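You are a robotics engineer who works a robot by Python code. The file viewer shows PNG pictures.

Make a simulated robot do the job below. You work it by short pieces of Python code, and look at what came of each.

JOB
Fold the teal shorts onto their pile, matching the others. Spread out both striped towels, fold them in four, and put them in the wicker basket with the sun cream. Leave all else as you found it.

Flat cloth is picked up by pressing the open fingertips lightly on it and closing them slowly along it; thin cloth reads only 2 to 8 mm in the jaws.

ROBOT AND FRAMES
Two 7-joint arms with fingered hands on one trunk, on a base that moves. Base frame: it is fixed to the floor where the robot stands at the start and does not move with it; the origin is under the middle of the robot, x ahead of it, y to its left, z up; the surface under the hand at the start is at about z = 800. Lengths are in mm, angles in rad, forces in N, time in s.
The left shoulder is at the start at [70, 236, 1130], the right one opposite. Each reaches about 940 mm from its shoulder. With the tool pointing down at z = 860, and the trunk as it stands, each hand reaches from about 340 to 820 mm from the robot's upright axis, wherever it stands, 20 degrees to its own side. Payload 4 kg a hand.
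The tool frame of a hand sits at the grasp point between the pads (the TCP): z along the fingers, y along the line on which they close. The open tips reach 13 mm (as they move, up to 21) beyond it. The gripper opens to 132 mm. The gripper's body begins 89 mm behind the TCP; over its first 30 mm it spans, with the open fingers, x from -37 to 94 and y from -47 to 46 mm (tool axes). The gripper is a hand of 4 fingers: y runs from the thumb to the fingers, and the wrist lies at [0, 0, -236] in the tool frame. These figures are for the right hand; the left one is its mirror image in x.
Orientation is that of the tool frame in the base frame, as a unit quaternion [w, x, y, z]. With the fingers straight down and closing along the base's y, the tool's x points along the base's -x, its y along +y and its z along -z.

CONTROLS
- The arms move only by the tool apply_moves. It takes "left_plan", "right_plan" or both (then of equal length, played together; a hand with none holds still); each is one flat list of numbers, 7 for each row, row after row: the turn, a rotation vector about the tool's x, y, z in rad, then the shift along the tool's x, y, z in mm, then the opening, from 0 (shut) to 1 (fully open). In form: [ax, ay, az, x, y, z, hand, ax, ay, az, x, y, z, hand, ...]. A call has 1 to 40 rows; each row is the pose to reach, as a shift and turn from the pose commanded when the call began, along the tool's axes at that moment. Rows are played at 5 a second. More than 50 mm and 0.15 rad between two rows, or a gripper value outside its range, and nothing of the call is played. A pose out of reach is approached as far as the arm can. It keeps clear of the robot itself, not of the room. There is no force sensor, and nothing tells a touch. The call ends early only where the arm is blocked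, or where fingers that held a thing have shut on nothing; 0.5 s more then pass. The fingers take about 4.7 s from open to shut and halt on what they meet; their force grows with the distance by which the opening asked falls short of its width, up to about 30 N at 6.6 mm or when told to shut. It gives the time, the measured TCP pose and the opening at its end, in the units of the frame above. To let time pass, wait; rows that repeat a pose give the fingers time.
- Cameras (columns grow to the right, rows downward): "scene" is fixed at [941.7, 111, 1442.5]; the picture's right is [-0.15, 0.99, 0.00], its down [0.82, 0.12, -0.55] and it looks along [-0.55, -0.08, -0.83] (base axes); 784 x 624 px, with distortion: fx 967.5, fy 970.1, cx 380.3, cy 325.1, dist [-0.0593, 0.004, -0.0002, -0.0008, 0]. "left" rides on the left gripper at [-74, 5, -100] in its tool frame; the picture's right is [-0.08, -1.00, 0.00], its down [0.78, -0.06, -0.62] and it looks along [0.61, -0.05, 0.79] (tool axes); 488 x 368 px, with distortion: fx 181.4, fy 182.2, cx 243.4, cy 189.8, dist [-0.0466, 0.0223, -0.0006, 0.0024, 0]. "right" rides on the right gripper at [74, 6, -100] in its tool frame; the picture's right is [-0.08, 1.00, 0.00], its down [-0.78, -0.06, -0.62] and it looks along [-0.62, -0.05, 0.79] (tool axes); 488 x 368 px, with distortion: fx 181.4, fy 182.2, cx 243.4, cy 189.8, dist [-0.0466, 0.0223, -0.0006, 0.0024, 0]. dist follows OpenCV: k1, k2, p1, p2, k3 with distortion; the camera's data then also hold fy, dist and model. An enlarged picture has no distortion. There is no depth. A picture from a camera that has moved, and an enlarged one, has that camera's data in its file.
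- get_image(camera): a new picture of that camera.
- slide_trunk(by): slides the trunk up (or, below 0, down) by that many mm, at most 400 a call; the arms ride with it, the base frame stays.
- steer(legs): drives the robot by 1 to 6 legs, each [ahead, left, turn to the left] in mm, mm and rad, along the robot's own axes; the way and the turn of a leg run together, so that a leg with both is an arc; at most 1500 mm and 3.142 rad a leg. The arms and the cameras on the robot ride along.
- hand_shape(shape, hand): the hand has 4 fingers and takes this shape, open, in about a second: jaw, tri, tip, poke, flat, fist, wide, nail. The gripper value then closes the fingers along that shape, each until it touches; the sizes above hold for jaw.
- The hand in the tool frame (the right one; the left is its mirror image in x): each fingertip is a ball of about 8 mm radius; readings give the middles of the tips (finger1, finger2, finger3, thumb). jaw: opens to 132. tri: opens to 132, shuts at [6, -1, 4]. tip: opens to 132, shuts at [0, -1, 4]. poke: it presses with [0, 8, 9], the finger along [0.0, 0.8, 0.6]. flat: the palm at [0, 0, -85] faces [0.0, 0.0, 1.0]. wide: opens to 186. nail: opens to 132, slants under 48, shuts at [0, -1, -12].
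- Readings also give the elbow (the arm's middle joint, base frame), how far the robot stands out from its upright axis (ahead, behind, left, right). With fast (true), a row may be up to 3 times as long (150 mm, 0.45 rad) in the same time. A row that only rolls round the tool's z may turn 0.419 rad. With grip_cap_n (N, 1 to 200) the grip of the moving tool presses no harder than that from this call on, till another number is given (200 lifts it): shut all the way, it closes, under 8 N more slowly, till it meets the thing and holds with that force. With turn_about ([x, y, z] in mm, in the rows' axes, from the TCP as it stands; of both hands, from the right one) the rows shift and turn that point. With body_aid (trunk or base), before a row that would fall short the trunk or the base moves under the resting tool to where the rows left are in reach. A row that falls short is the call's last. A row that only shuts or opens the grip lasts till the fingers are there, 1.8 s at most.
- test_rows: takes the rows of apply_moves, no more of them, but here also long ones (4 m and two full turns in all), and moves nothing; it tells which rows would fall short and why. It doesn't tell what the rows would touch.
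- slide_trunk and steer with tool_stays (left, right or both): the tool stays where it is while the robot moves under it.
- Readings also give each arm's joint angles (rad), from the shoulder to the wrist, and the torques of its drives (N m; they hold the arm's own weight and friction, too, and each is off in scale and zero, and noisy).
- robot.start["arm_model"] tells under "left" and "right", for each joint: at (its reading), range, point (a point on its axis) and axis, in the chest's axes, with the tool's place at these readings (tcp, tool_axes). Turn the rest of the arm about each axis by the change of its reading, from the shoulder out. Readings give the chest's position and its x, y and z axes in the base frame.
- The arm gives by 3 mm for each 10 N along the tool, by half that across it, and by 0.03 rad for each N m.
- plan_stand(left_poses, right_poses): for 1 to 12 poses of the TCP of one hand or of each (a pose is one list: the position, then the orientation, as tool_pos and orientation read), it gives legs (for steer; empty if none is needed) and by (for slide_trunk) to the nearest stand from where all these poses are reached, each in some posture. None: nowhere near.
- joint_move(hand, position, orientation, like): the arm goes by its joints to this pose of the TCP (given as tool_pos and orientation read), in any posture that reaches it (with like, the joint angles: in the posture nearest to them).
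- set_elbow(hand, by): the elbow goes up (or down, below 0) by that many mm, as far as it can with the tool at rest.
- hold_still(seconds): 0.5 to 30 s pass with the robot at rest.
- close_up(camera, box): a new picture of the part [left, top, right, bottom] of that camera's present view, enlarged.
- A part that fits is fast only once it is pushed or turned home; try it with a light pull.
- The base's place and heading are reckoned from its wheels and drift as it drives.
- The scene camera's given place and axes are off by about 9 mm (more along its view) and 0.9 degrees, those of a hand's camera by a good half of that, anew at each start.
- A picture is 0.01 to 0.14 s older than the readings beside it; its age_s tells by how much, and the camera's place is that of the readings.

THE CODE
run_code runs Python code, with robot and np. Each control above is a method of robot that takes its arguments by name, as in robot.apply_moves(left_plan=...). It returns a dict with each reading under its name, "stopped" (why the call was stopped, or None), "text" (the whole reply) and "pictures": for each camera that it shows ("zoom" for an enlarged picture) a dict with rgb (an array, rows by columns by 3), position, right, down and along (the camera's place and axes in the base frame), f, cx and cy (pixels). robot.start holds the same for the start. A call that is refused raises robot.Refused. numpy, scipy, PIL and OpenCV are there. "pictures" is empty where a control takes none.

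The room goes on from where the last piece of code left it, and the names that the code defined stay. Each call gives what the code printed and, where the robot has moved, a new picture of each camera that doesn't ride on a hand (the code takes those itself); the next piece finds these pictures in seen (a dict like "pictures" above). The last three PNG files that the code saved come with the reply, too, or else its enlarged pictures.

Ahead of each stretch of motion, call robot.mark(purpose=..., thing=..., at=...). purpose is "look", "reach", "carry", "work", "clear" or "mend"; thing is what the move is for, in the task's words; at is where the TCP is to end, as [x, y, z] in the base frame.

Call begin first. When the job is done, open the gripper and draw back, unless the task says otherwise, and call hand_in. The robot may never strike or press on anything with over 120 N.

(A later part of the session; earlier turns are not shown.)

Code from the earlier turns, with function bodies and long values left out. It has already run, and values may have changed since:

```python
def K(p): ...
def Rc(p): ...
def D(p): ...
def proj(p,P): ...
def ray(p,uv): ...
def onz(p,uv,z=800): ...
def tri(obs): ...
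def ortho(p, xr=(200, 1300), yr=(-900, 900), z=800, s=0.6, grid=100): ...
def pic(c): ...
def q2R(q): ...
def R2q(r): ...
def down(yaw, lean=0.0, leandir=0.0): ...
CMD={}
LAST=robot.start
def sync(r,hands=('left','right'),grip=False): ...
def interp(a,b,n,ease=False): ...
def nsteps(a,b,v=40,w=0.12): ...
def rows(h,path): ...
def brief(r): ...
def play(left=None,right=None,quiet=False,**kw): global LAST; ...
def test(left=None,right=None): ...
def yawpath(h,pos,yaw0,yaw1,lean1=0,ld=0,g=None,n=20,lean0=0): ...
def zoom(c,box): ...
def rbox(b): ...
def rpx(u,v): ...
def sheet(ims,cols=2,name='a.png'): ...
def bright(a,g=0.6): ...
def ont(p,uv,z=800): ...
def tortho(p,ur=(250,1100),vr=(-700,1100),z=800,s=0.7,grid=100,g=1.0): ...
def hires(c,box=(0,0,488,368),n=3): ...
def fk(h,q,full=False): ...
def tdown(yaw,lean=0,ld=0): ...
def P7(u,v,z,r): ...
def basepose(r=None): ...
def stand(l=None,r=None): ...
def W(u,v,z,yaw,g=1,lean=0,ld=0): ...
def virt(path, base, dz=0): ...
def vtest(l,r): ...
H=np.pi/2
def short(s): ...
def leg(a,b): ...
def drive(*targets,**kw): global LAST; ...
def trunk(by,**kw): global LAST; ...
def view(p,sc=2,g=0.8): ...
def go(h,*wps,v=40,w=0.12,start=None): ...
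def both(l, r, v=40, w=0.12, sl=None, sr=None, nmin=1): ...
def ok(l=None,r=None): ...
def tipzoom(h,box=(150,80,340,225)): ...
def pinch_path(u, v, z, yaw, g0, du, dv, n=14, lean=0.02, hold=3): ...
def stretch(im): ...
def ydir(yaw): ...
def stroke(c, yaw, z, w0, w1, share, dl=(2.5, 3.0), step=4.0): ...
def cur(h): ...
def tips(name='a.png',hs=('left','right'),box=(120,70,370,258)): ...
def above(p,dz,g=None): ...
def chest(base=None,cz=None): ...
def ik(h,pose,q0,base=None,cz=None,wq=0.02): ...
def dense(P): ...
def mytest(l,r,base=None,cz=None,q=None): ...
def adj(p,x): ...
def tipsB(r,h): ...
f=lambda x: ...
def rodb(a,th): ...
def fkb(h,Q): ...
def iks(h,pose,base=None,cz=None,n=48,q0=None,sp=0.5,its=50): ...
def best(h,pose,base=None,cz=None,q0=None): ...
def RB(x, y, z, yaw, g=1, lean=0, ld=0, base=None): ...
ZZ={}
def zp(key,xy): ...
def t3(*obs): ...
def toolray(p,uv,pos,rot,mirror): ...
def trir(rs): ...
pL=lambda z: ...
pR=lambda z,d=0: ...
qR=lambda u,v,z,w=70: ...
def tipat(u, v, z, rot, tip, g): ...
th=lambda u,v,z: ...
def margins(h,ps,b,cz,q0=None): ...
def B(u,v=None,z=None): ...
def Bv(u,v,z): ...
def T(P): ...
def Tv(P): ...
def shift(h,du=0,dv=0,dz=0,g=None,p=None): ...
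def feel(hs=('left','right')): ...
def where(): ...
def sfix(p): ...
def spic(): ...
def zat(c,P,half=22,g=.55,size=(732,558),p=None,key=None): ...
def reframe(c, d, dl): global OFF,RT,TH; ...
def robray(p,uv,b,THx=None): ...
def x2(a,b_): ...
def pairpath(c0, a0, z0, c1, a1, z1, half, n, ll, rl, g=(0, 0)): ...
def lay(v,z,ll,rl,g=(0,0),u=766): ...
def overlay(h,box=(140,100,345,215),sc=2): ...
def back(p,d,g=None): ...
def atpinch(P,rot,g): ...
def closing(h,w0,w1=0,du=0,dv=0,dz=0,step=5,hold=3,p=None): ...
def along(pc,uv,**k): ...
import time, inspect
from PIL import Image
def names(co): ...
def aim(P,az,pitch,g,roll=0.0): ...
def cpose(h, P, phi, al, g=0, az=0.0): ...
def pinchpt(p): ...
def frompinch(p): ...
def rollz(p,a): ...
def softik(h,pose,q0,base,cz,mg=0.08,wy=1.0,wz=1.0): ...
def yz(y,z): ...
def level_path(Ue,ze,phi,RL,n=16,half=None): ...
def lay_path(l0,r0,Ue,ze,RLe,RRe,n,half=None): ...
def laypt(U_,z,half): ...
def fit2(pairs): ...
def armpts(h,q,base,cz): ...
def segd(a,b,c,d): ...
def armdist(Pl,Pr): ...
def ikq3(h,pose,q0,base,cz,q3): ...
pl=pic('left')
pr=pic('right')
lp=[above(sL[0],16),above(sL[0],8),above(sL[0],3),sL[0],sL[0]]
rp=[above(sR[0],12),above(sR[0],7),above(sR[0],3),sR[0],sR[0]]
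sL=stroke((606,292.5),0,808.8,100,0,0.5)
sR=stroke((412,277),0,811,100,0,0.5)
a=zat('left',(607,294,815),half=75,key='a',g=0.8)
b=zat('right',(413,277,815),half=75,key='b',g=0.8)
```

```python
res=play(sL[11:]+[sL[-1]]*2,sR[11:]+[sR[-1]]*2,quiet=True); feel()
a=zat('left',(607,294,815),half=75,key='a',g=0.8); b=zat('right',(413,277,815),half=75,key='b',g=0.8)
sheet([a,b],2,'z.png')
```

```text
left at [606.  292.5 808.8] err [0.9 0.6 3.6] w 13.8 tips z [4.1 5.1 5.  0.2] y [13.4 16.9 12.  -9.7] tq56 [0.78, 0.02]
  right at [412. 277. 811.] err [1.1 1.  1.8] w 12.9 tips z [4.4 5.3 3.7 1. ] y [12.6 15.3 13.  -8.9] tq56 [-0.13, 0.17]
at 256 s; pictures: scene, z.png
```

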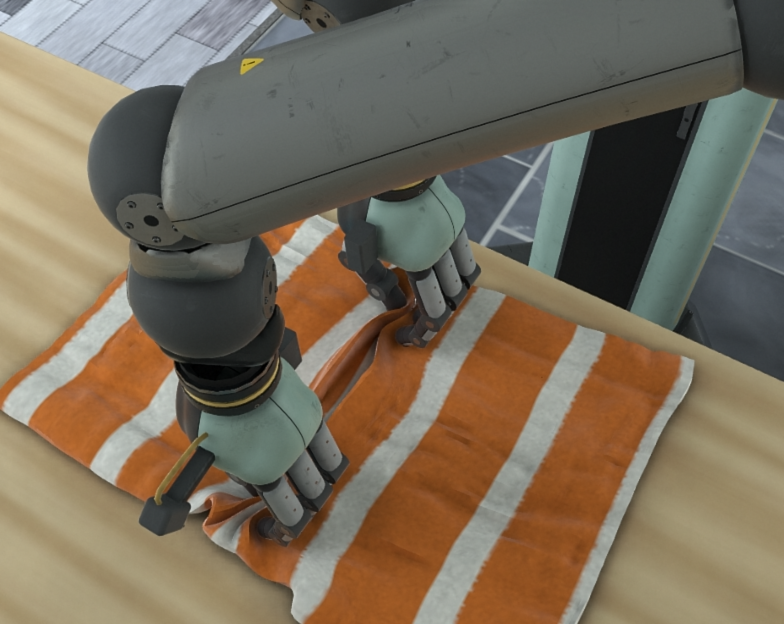

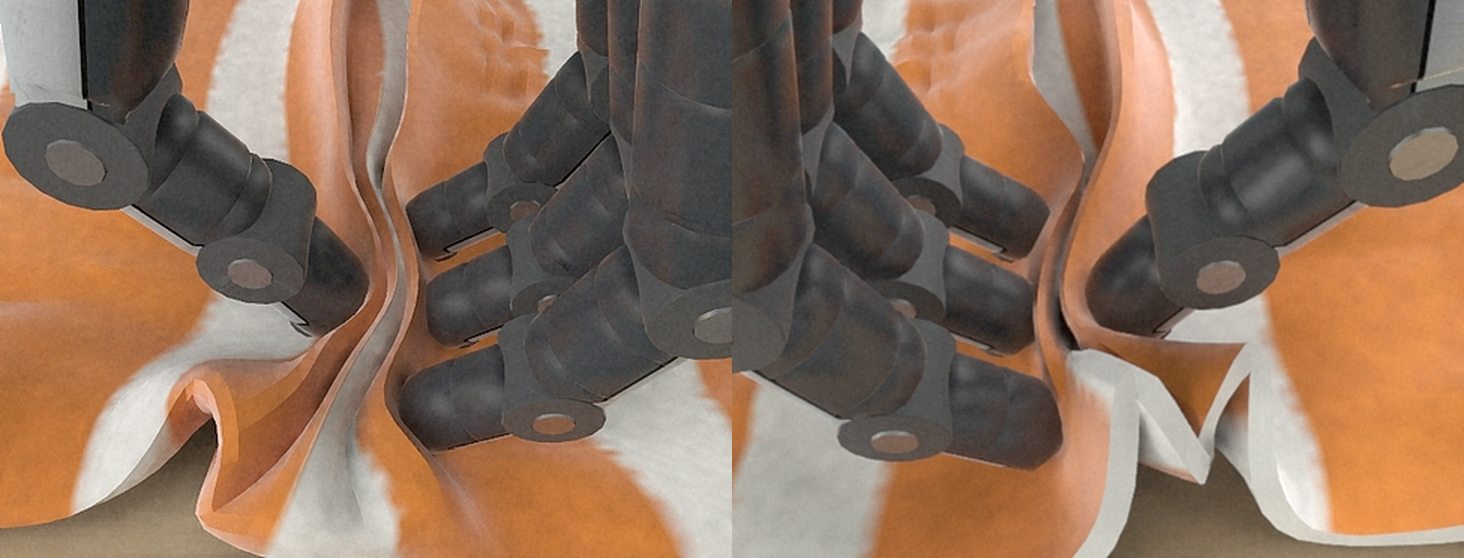

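```python
def pairpose(c,a,z,half,lean,ld=None,g=(0,0),dl=(0,0)):
    # a = yaw of both hands; left hand at +half along azimuth a (a=0: left far, a=H: side by side)
    e=np.array([np.cos(a),np.sin(a)]); c=np.array(c,float)
    ld_=a-H if ld is None else ld
    pl_=c+half*e+np.array(dl); pr_=c-half*e
    return W(pl_[0],pl_[1],z,a,g[0],lean,ld_), W(pr_[0],pr_[1],z,a,g[1],lean,ld_)
l0,r0=CMD['left'],CMD['right']
lp,rp=[],[]
for dz in (6,16,32,55,85,118,150,180,205):
    lp.append(above(l0,dz)); rp.append(above(r0,dz))
n=15
for i in range(1,n+1):
    t=i/n; s=0.5*t+0.5*t*t*(3-2*t)
    c=np.array([509,277])+(np.array([755,290])-np.array([509,277]))*s
    a,b=pairpose(c,H*s,1016+44*min(1,t*4),97+4*s,0.3*s,dl=(0,15.5*(1-s)))
    lp.append(a); rp.append(b)
print(len(lp),np.round(mytest(lp,rp)[0],1)); good=ok(lp,rp); print(good)
l3,r3=[],[]
for i in range(1,14):
    s=i/13; a,b=pairpose((755-242*s,290),H,1046-210*s,101,0.3+0.5*s); l3.append(a); r3.append(b)
print(np.round(mytest(lp+l3,rp+r3)[0],1), ok(lp+l3,rp+r3))
```

```text
24 [  0.   0. 149. 387.]
True
[  0.   0. 149. 320.] True
at 256 s; pictures: scene
```

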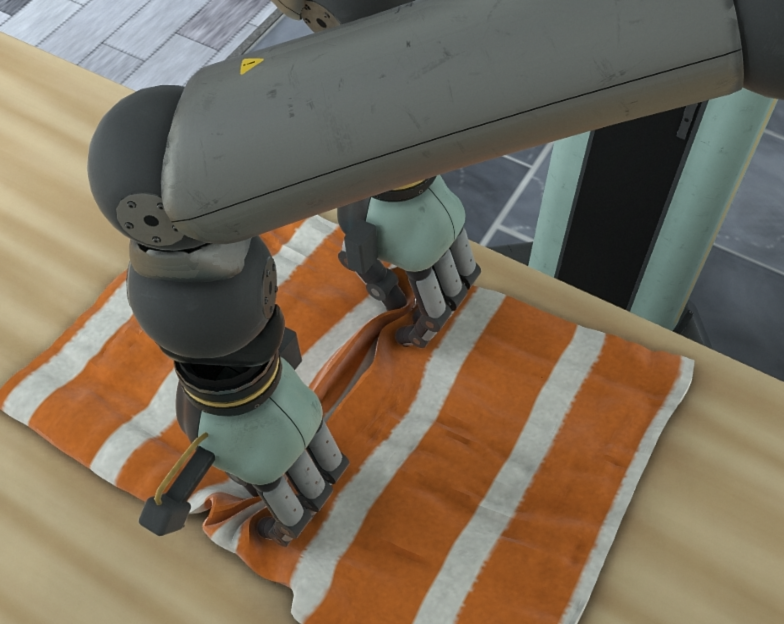

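```python
robot.mark(purpose="work", thing="orange striped towel: fold it in half", at=list(lp[-1][0]))
res=play(lp,rp,quiet=True); where()
print([l for l in LAST['text'].split('\n') if 'reach' in l or 'short' in l])
time.sleep(1)
pl=pic('left'); pr=pic('right')
sheet([view(pl,2),view(pr,2)],2,'hands.png')
```

```text
left [ 755.3  391.1 1059.9] w 7.8 z axis [ 0.3   0.   -0.95] y axis [-0.95  0.   -0.3 ]
right [ 755.3  188.2 1059.8] w 11.2 z axis [ 0.29 -0.   -0.96] y axis [-0.96 -0.   -0.29]
[]
at 263 s; pictures: scene, hands.png
```

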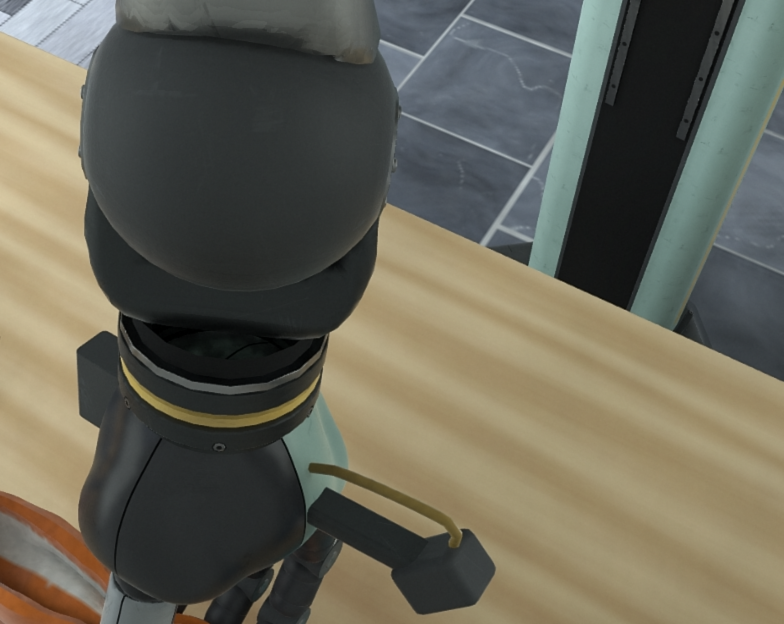

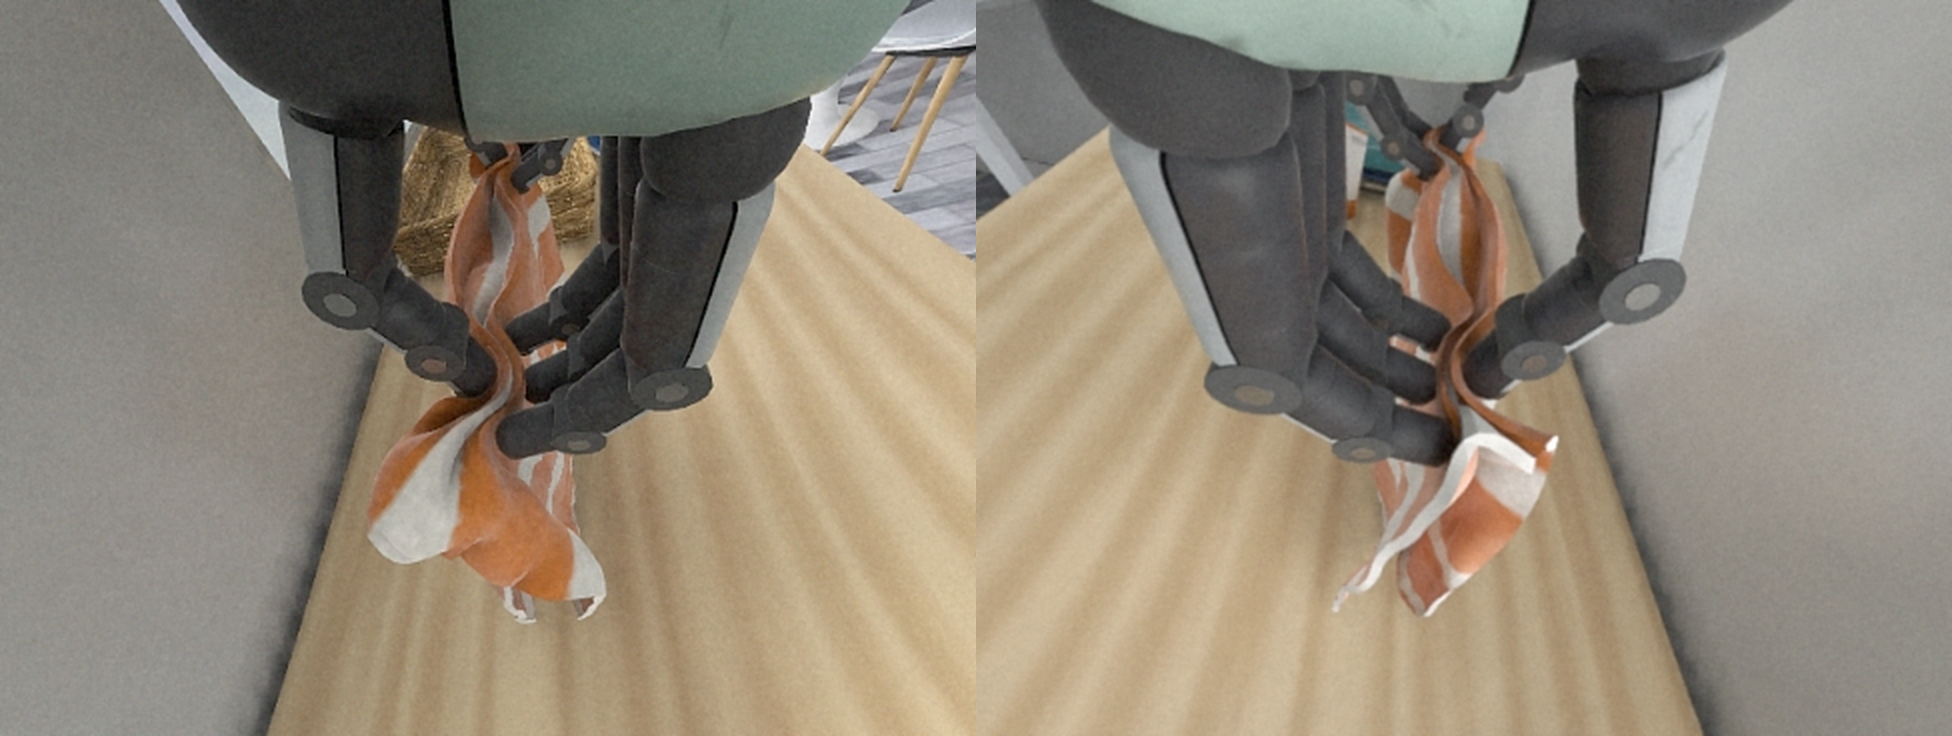

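```python
pts=[(753,1041),(741,1026),(721,1012),(700,998),(680,983),(660,966),(640,949),(620,931),(600,913),(580,895),(560,877),(542,860),(526,846),(513,836)]
l3,r3=[],[]
for u,z in pts:
    s=(755-u)/242; a,b=pairpose((u,290),H,z,102,0.3+0.5*s); l3.append(a); r3.append(b)
robot.mark(purpose="work", thing="orange striped towel: lay it down folded in half", at=list(l3[-1][0]))
res=play(l3[:8],r3[:8],quiet=True); where()
pl=pic('left'); pr=pic('right')
sheet([view(pl,2),view(pr,2)],2,'hands.png')
```

```text
left [621.5 390.6 930.8] w 6.3 z axis [ 0.55  0.   -0.84] y axis [-0.84 -0.   -0.55]
right [620.2 187.  931. ] w 8.3 z axis [ 0.55  0.   -0.84] y axis [-0.84 -0.   -0.55]
at 266 s; pictures: scene, hands.png
```

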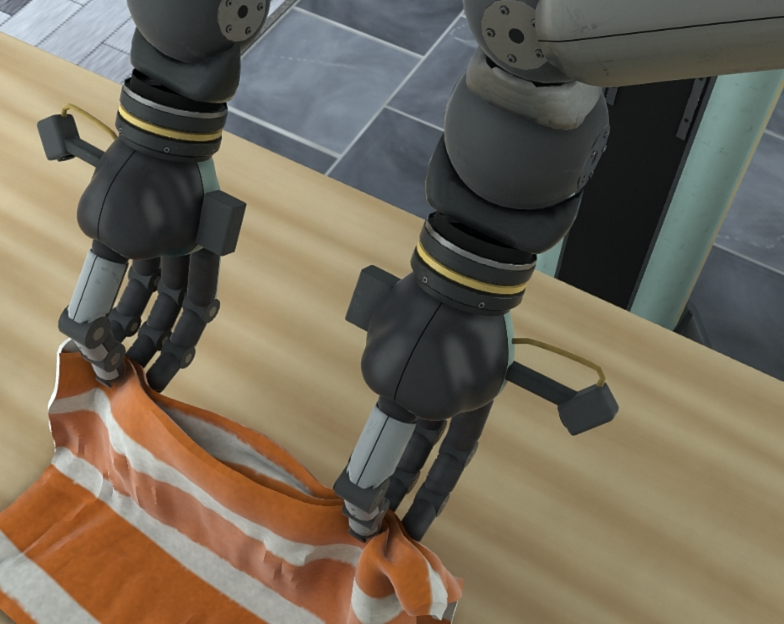

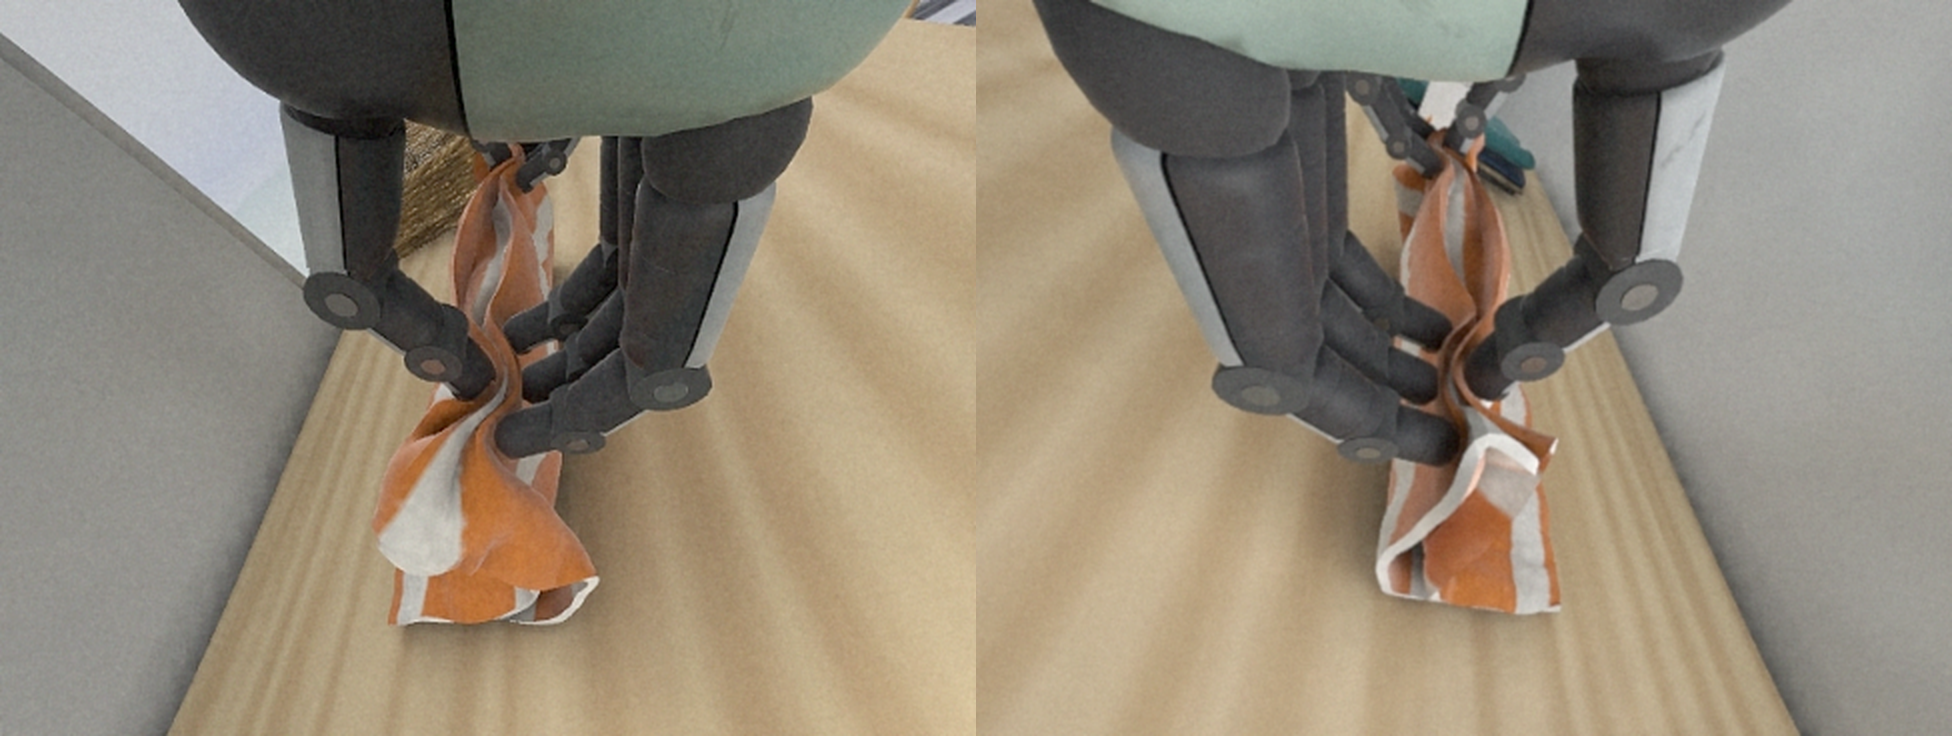

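```python
res=play(l3[8:],r3[8:],quiet=True); where()
pl=pic('left'); pr=pic('right'); ps=spic()
sheet([view(pl,2),view(pr,2)],2,'hands.png')
tortho([ps],(380,820),(50,520),808,1.6,50).save('o.png')
```

```text
left [515.3 391.  836. ] w 5.3 z axis [ 0.72 -0.   -0.7 ] y axis [-0.7   0.   -0.72]
right [513.2 187.3 836.7] w 8.3 z axis [ 0.71  0.   -0.7 ] y axis [-0.7   0.   -0.71]
at 268 s; pictures: scene, hands.png, o.png
```

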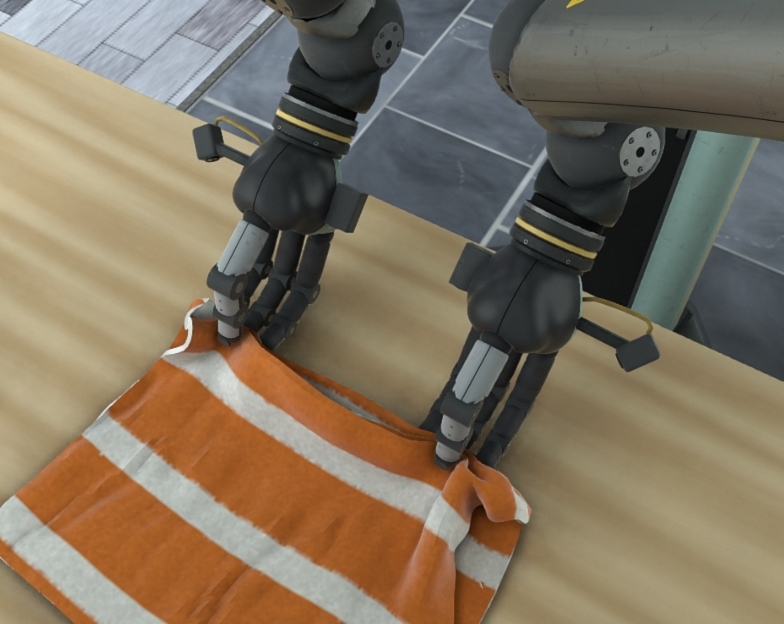

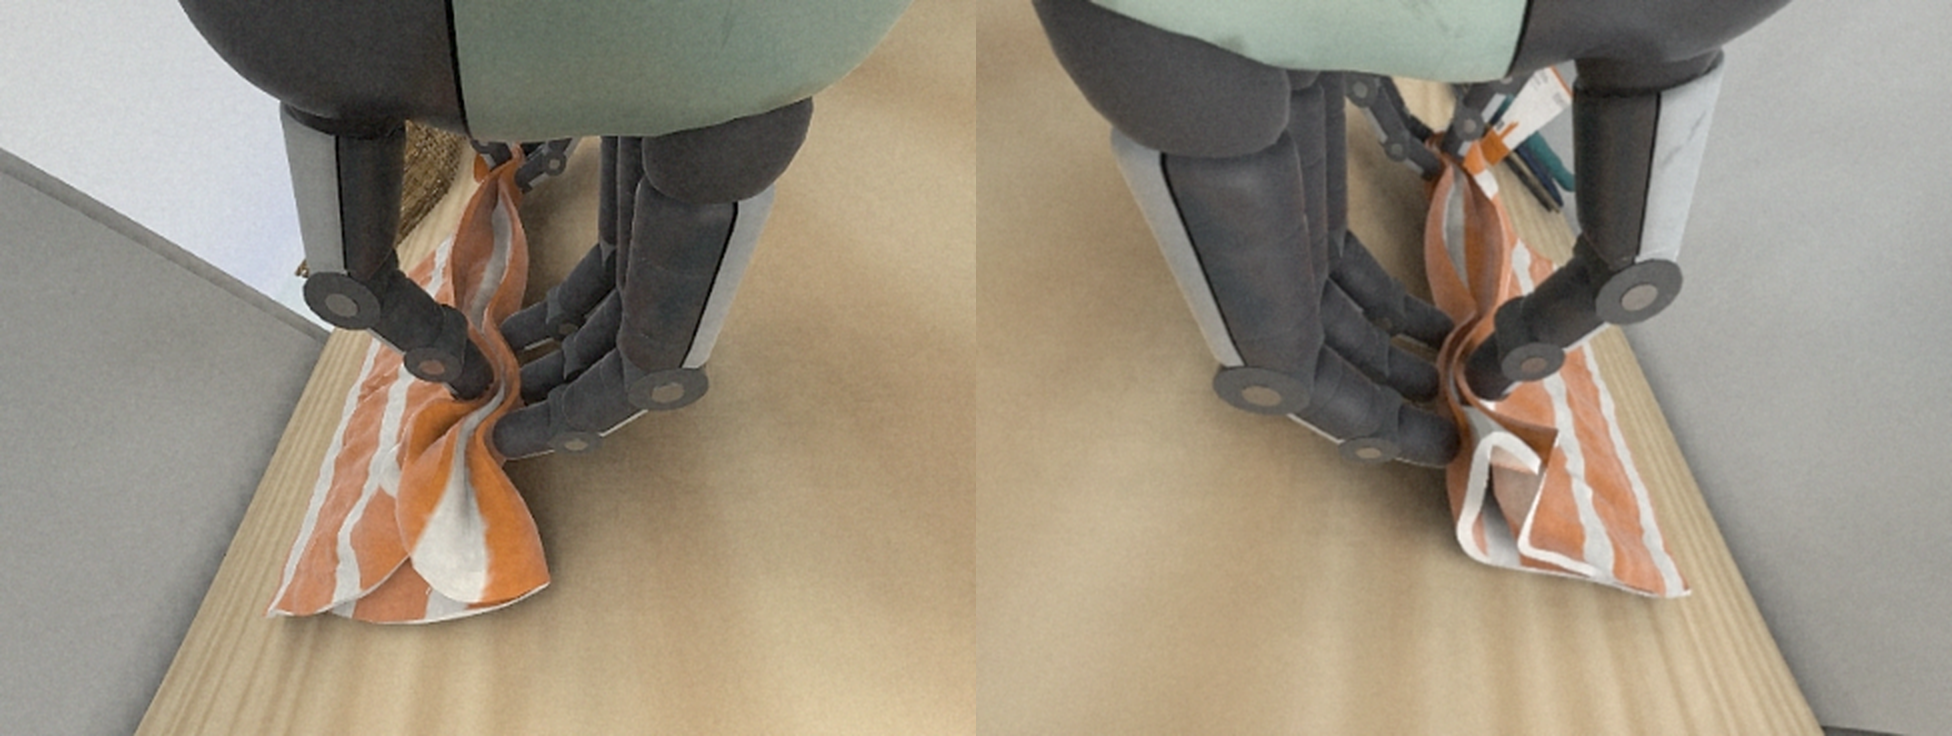

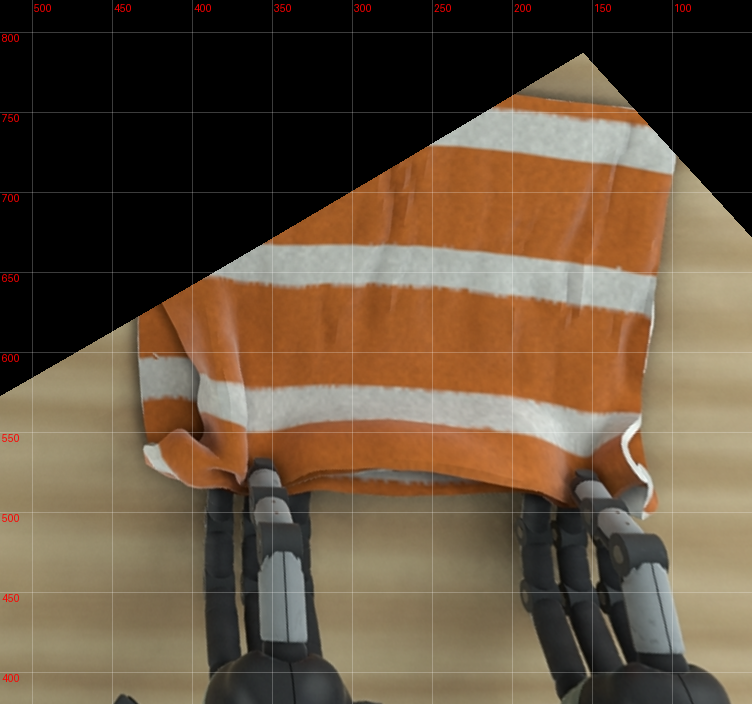

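```python
seq=[(513,836,0.8,18),(511,837,0.8,30),(499,840,0.78,38),(480,848,0.7,44),(464,864,0.58,50),(456,890,0.45,58),(458,925,0.32,68),(470,960,0.2,78)]
lp,rp=[],[]
for u,z,ln,w in seq:
    a,b=pairpose((u,290),H,z,102,ln,g=(w/132,w/132)); lp.append(a); rp.append(b)
good=ok(lp,rp); print(good,np.round(mytest(lp,rp)[0],1))
if good:
    robot.mark(purpose="clear", thing="orange striped towel: let go of the first fold", at=list(lp[-1][0]))
    res=play(lp,rp,quiet=True); where(); time.sleep(1)
    pl=pic('left'); pr=pic('right'); ps=spic()
    sheet([view(pl,2),view(pr,2)],2,'hands.png')
    tortho([ps],(380,820),(50,520),808,1.6,50).save('o.png')
```

```text
True [  0.   0. 163. 305.]
left [470.8 390.8 959.1] w 76.8 z axis [ 0.2   0.   -0.98] y axis [-0.98 -0.   -0.2 ]
right [470.6 187.7 960.6] w 77.4 z axis [ 0.2  -0.   -0.98] y axis [-0.98  0.   -0.2 ]
at 272 s; pictures: scene, hands.png, o.png
```

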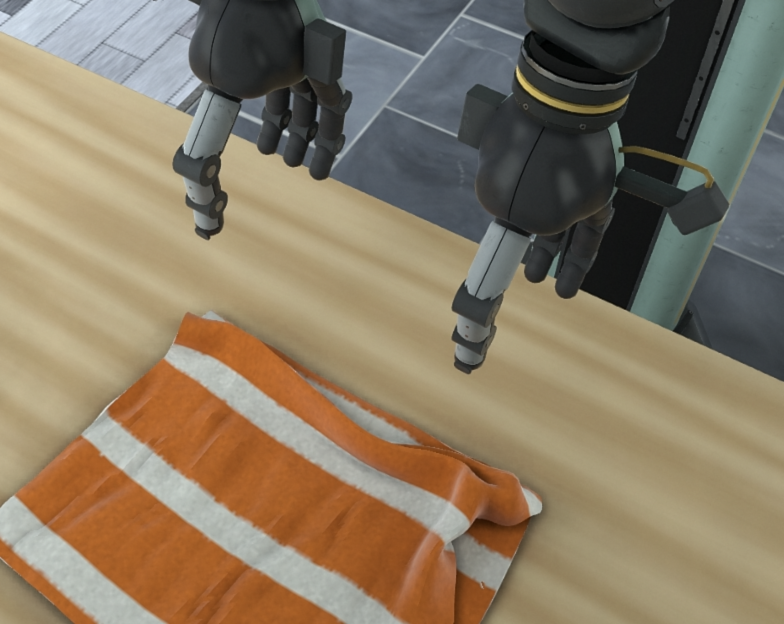

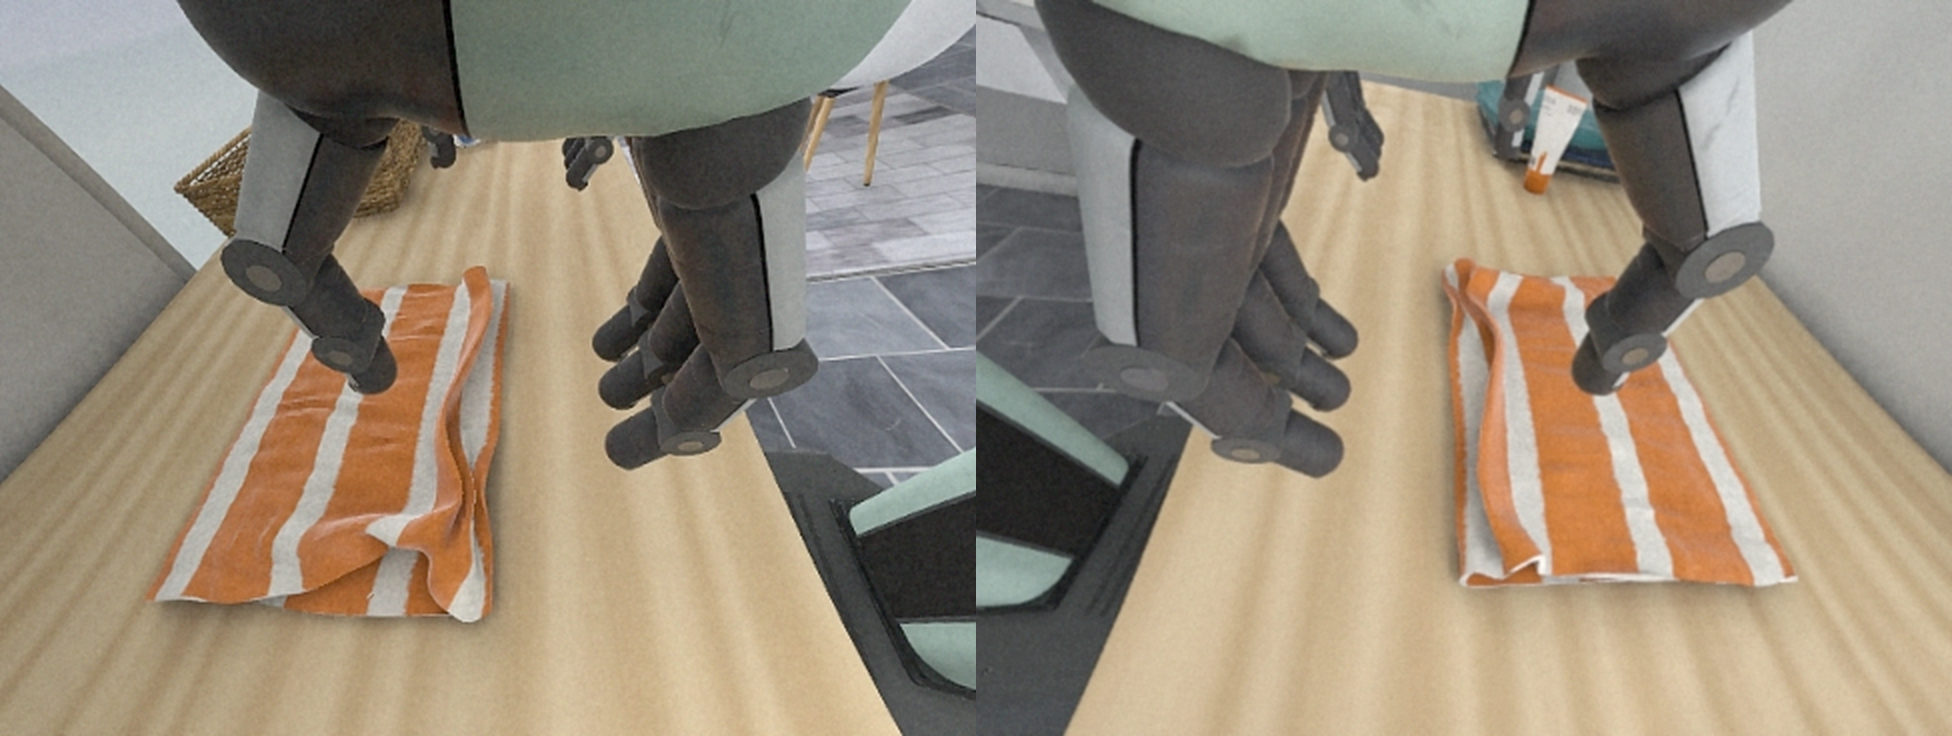

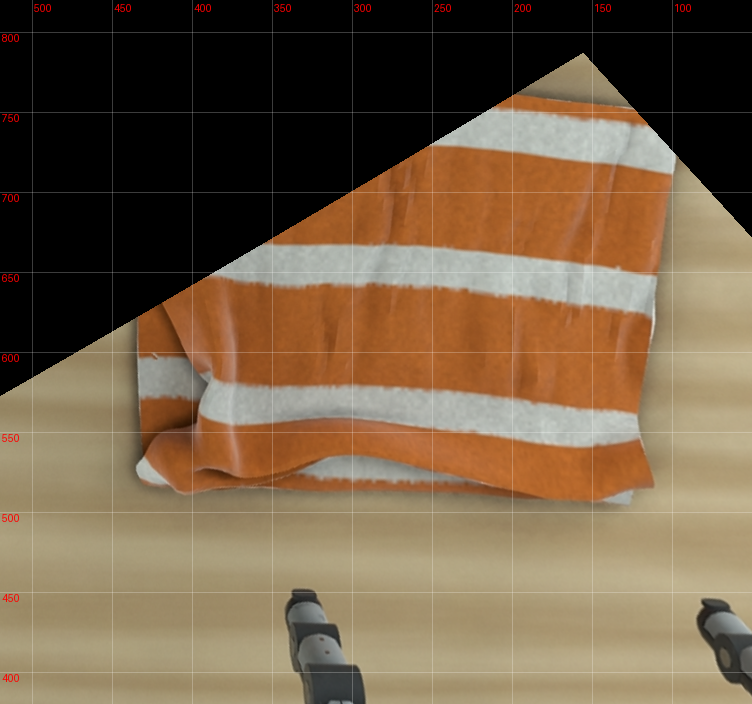

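```python
a=zat('left',(540,420,815),half=65,key='a',g=0.9); b=zat('right',(535,150,815),half=55,key='b',g=0.9)
z1=zoom('scene',[350,400,590,592]); z2=zoom('scene',[140,280,380,472])
sheet([a,b,Image.fromarray(z1['rgb']),Image.fromarray(z2['rgb'])],2,'z.png')
sheet([tortho([pl],(470,800),(100,480),808,2,25),tortho([pr],(470,800),(100,480),808,2,25)],2,'o.png')
```

```text
at 272 s; pictures: z.png, o.png
```

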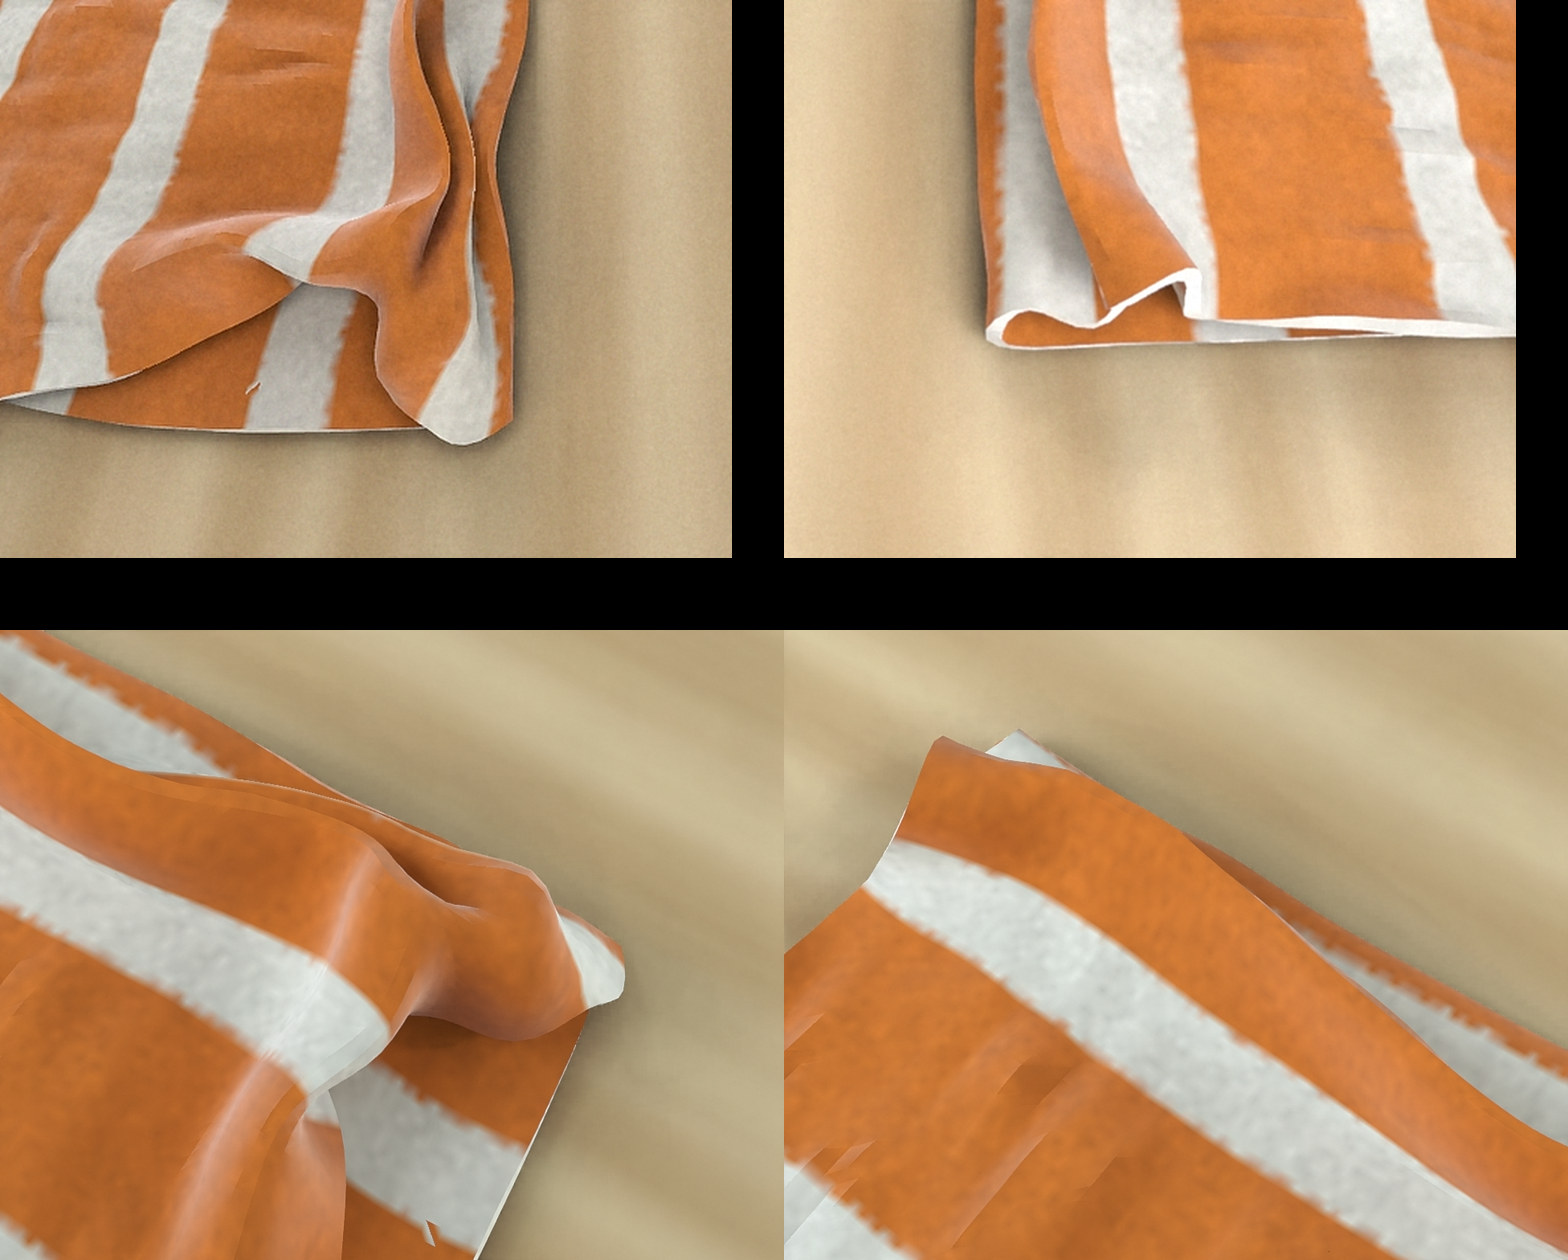

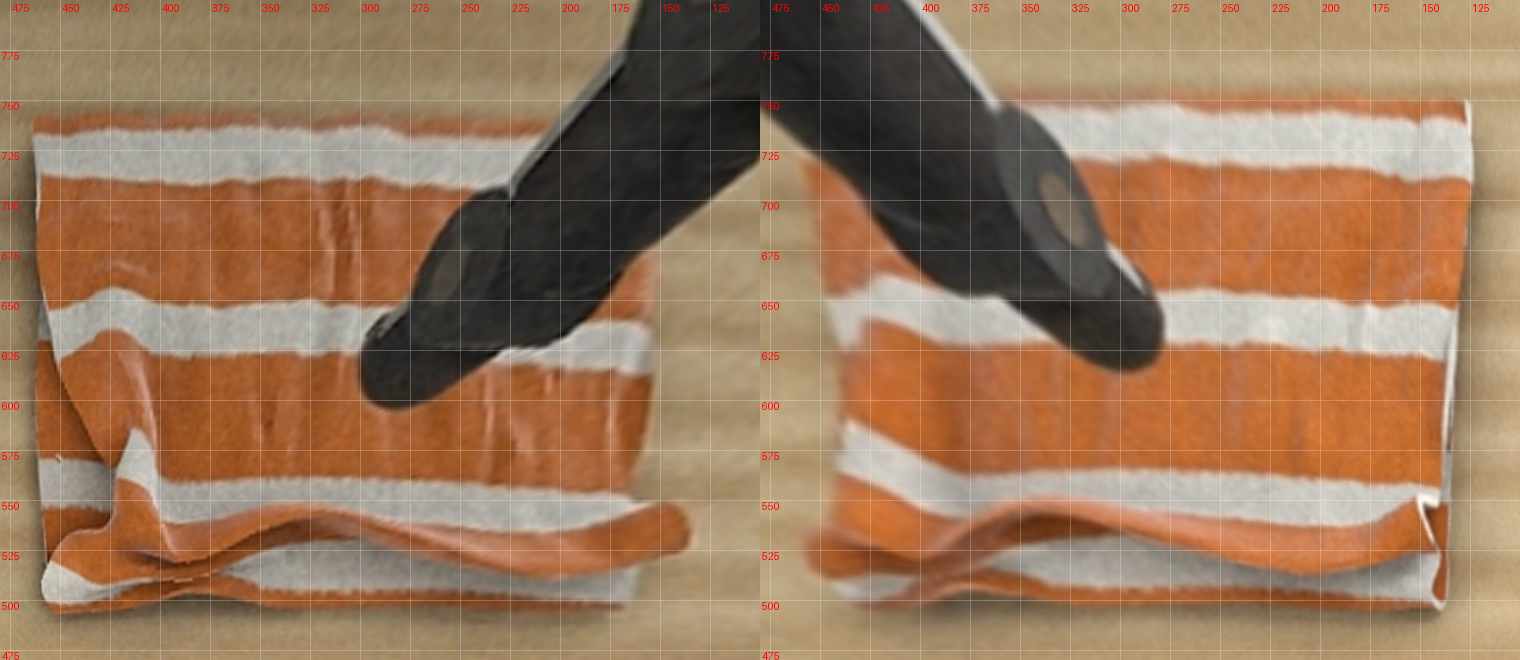

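```python
ZZ['a0']=ZZ['a']; ZZ['b0']=ZZ['b']; pl0,pr0=pl,pr
robot.mark(purpose="mend", thing="orange striped towel: smooth out the pleat at the first fold", at=list(B(515,435,825)))
lp,rp=both([W(520,435,880,H,48/132)],[W(540,232,872,H,34/132)],v=25,w=0.1)
print(len(lp),ok(lp,rp))
res=play(lp,rp,quiet=True); where()
pl=pic('left'); pr=pic('right')
a=zat('left',(530,430,815),half=70,key='a',g=0.9); b=zat('right',(530,232,815),half=70,key='b',g=0.9)
sheet([a,b],2,'z.png'); sheet([view(pl,2),view(pr,2)],2,'hands.png')
```

```text
5 True
left [521.8 433.9 879.2] w 49.0 z axis [ 0. -0. -1.] y axis [-1. -0. -0.]
right [540.8 232.1 871.8] w 35.2 z axis [ 0. -0. -1.] y axis [-1.  0. -0.]
at 274 s; pictures: scene, z.png, hands.png
```

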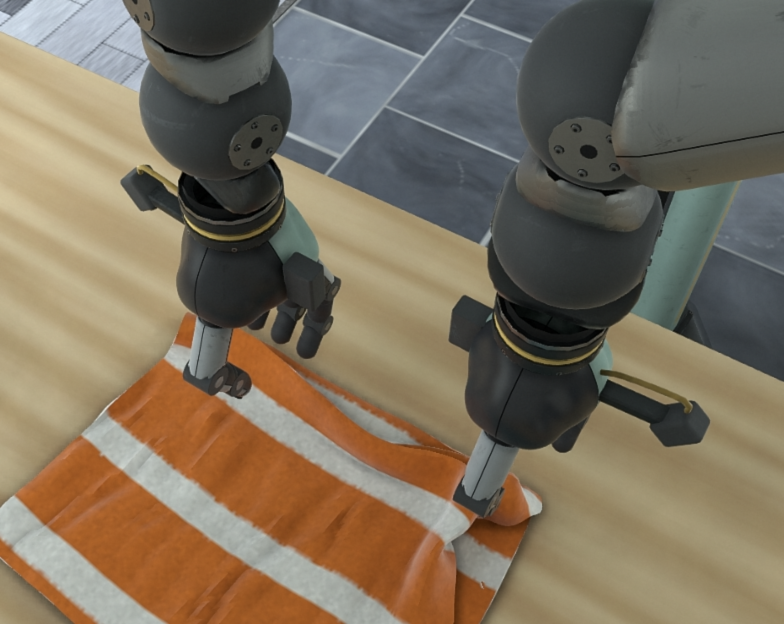

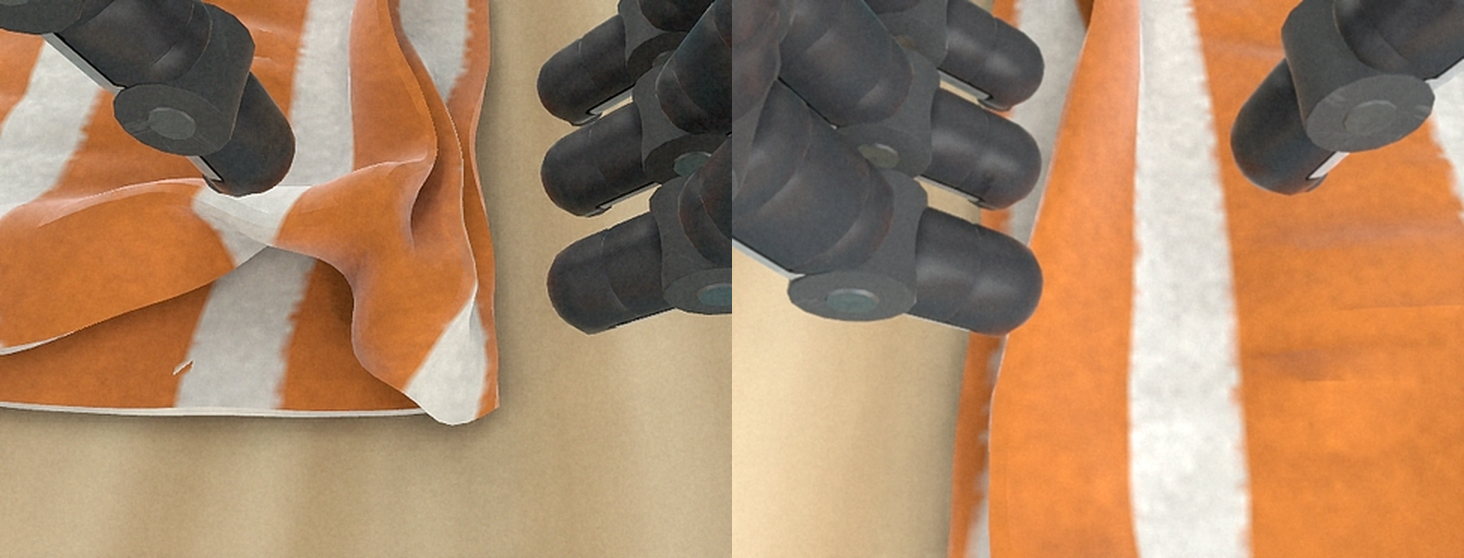

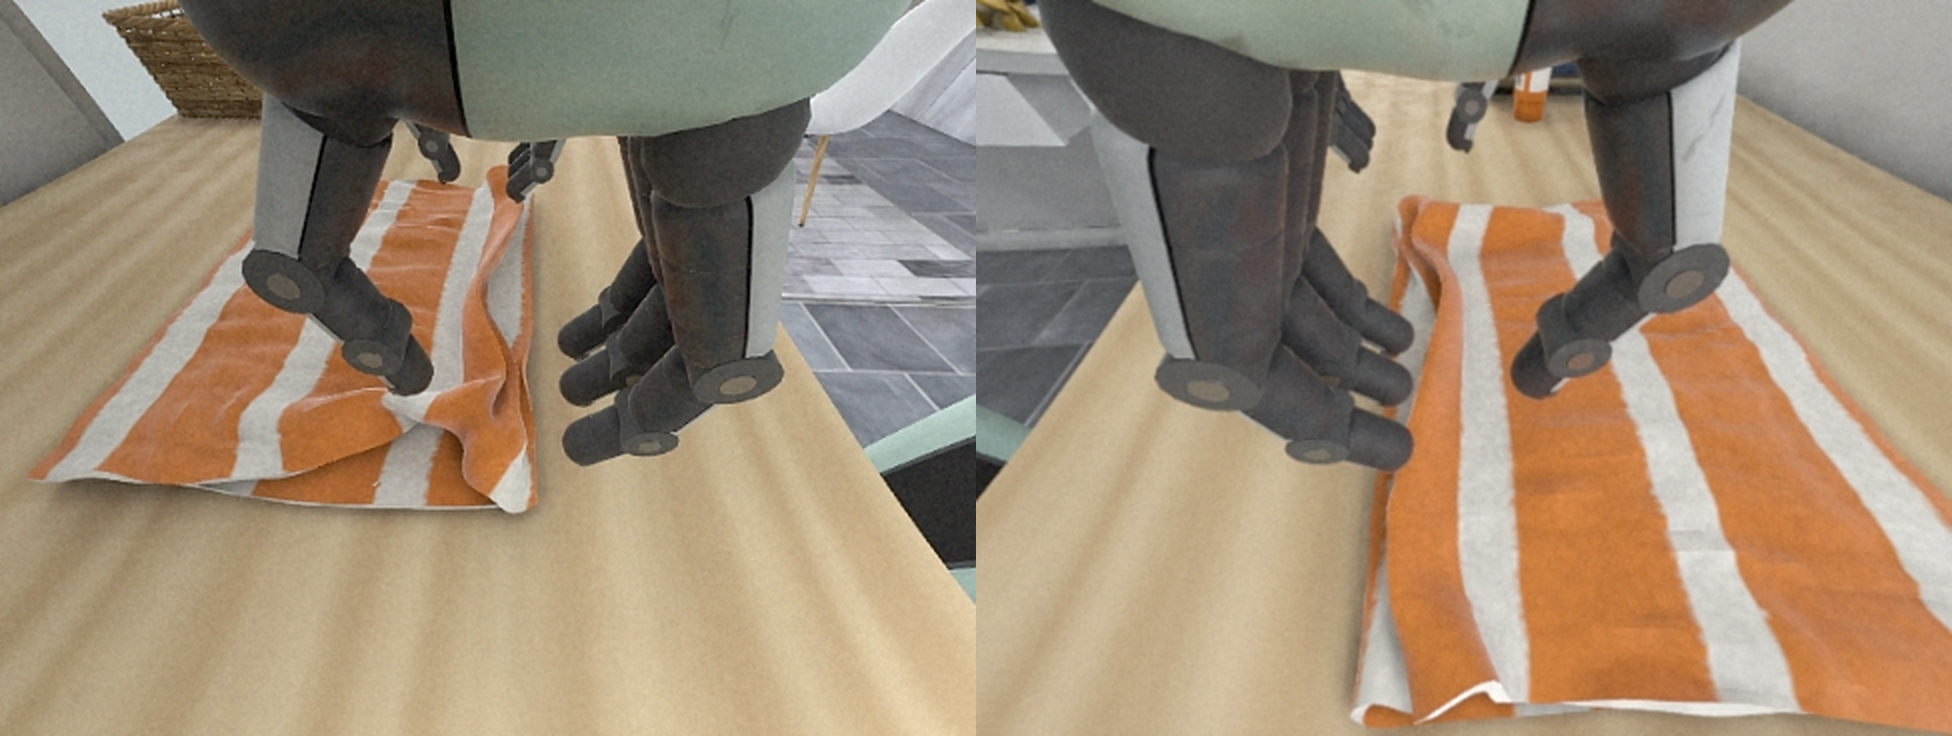

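```python
for nm,p0,p1 in [('white tip on dome',(470,320),(473,308)),('white corner',(420,422),(407,388)),('dome end',(465,443),(455,424)),('lower fold corner',(513,418),(497,408)),('cone white',(310,283),(278,247)),('cone white far',(245,250),(192,207)),('crest bend',(447,185),(433,152)),('mark',(253,387),(183,368)),('dome rear',(375,350),(352,335)),('groove end',(425,262),(413,248))]:
    print(nm,t3(('a0',p0),('a',p1)))
print('ridge end',t3(('b0',(1193-784,270)),(pr,rpx(1497-976,683))))
print('fold end',t3(('b0',(988-784,335)),(pr,rpx(1352-976,715))))
print('valley end',t3(('b0',(1097-784,325)),(pr,rpx(1415-976,720))))
sheet([tortho([pl],(470,620),(300,480),812,4,25),tortho([pr],(470,620),(130,400),812,4,25)],2,'o.png')
```

```text
white tip on dome (array([504.4, 432.6, 811.3]), array([3.2, 3.2]))
white corner (array([517.7, 455.5, 811.3]), array([0.5, 0.5]))
dome end (array([506.3, 459.5, 802.4]), array([1.2, 1.2]))
lower fold corner (array([495.3, 452.4, 792.7]), array([1., 1.]))
cone white (array([553.4, 425.1, 819.2]), array([1.7, 1.7]))
cone white far (array([577. , 416.7, 820.7]), array([1.2, 1.2]))
crest bend (array([515. , 395.8, 821.7]), array([0.4, 0.4]))
mark (array([575.9, 450.2, 797.1]), array([1.1, 1.1]))
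dome rear (array([533.9, 440.5, 806.4]), array([2.6, 2.6]))
groove end (array([520.4, 417.3, 810.8]), array([2.8, 2.8]))
ridge end (array([543.5, 147.2, 827.7]), array([1.4, 1.4]))
fold end (array([496. , 140.2, 803.5]), array([0.1, 0.1]))
valley end (array([519. , 139.2, 820.3]), array([0.1, 0.1]))
at 274 s; pictures: none, as the robot has not moved
```

```python
def Rk(u,z,w,v=248): return W(u,v,z,H,w/132,min(0.08,4.5/(w+18)),np.pi)
rp=[Rk(535,855,42),Rk(531,838,48),Rk(531,827,48),Rk(537,825,43),Rk(543,824,37),Rk(544,819,37),Rk(544,814.5,37),Rk(544,814.5,37)]
lp=[W(518,440,z,H,46/132) for z in (865,850,838,828,821,817,814,814)]
good=ok(lp,rp); print(good)
if good:
    res=play(lp,rp,quiet=True); feel()
    a=zat('left',(520,435,810),half=70,key='a',g=0.9); b=zat('right',(535,248,810),half=70,key='b',g=0.9)
    sheet([a,b],2,'z.png')
```

```text
True
  left at [518. 440. 814.] err [ 2.2 -1.  -0.2] w 46.4 tips z [5.2 4.8 4.6 3.1] y [ 31.6  30.6  31.3 -32. ] tq56 [-0.03, -0.06]
  right at [544.  248.  814.5] err [0.9 0.7 1.4] w 29.8 tips z [4.  4.1 3.7 1. ] y [ 20.8  22.5  20.2 -16.9] tq56 [-0.01, -0.16]
at 276 s; pictures: scene, z.png
```

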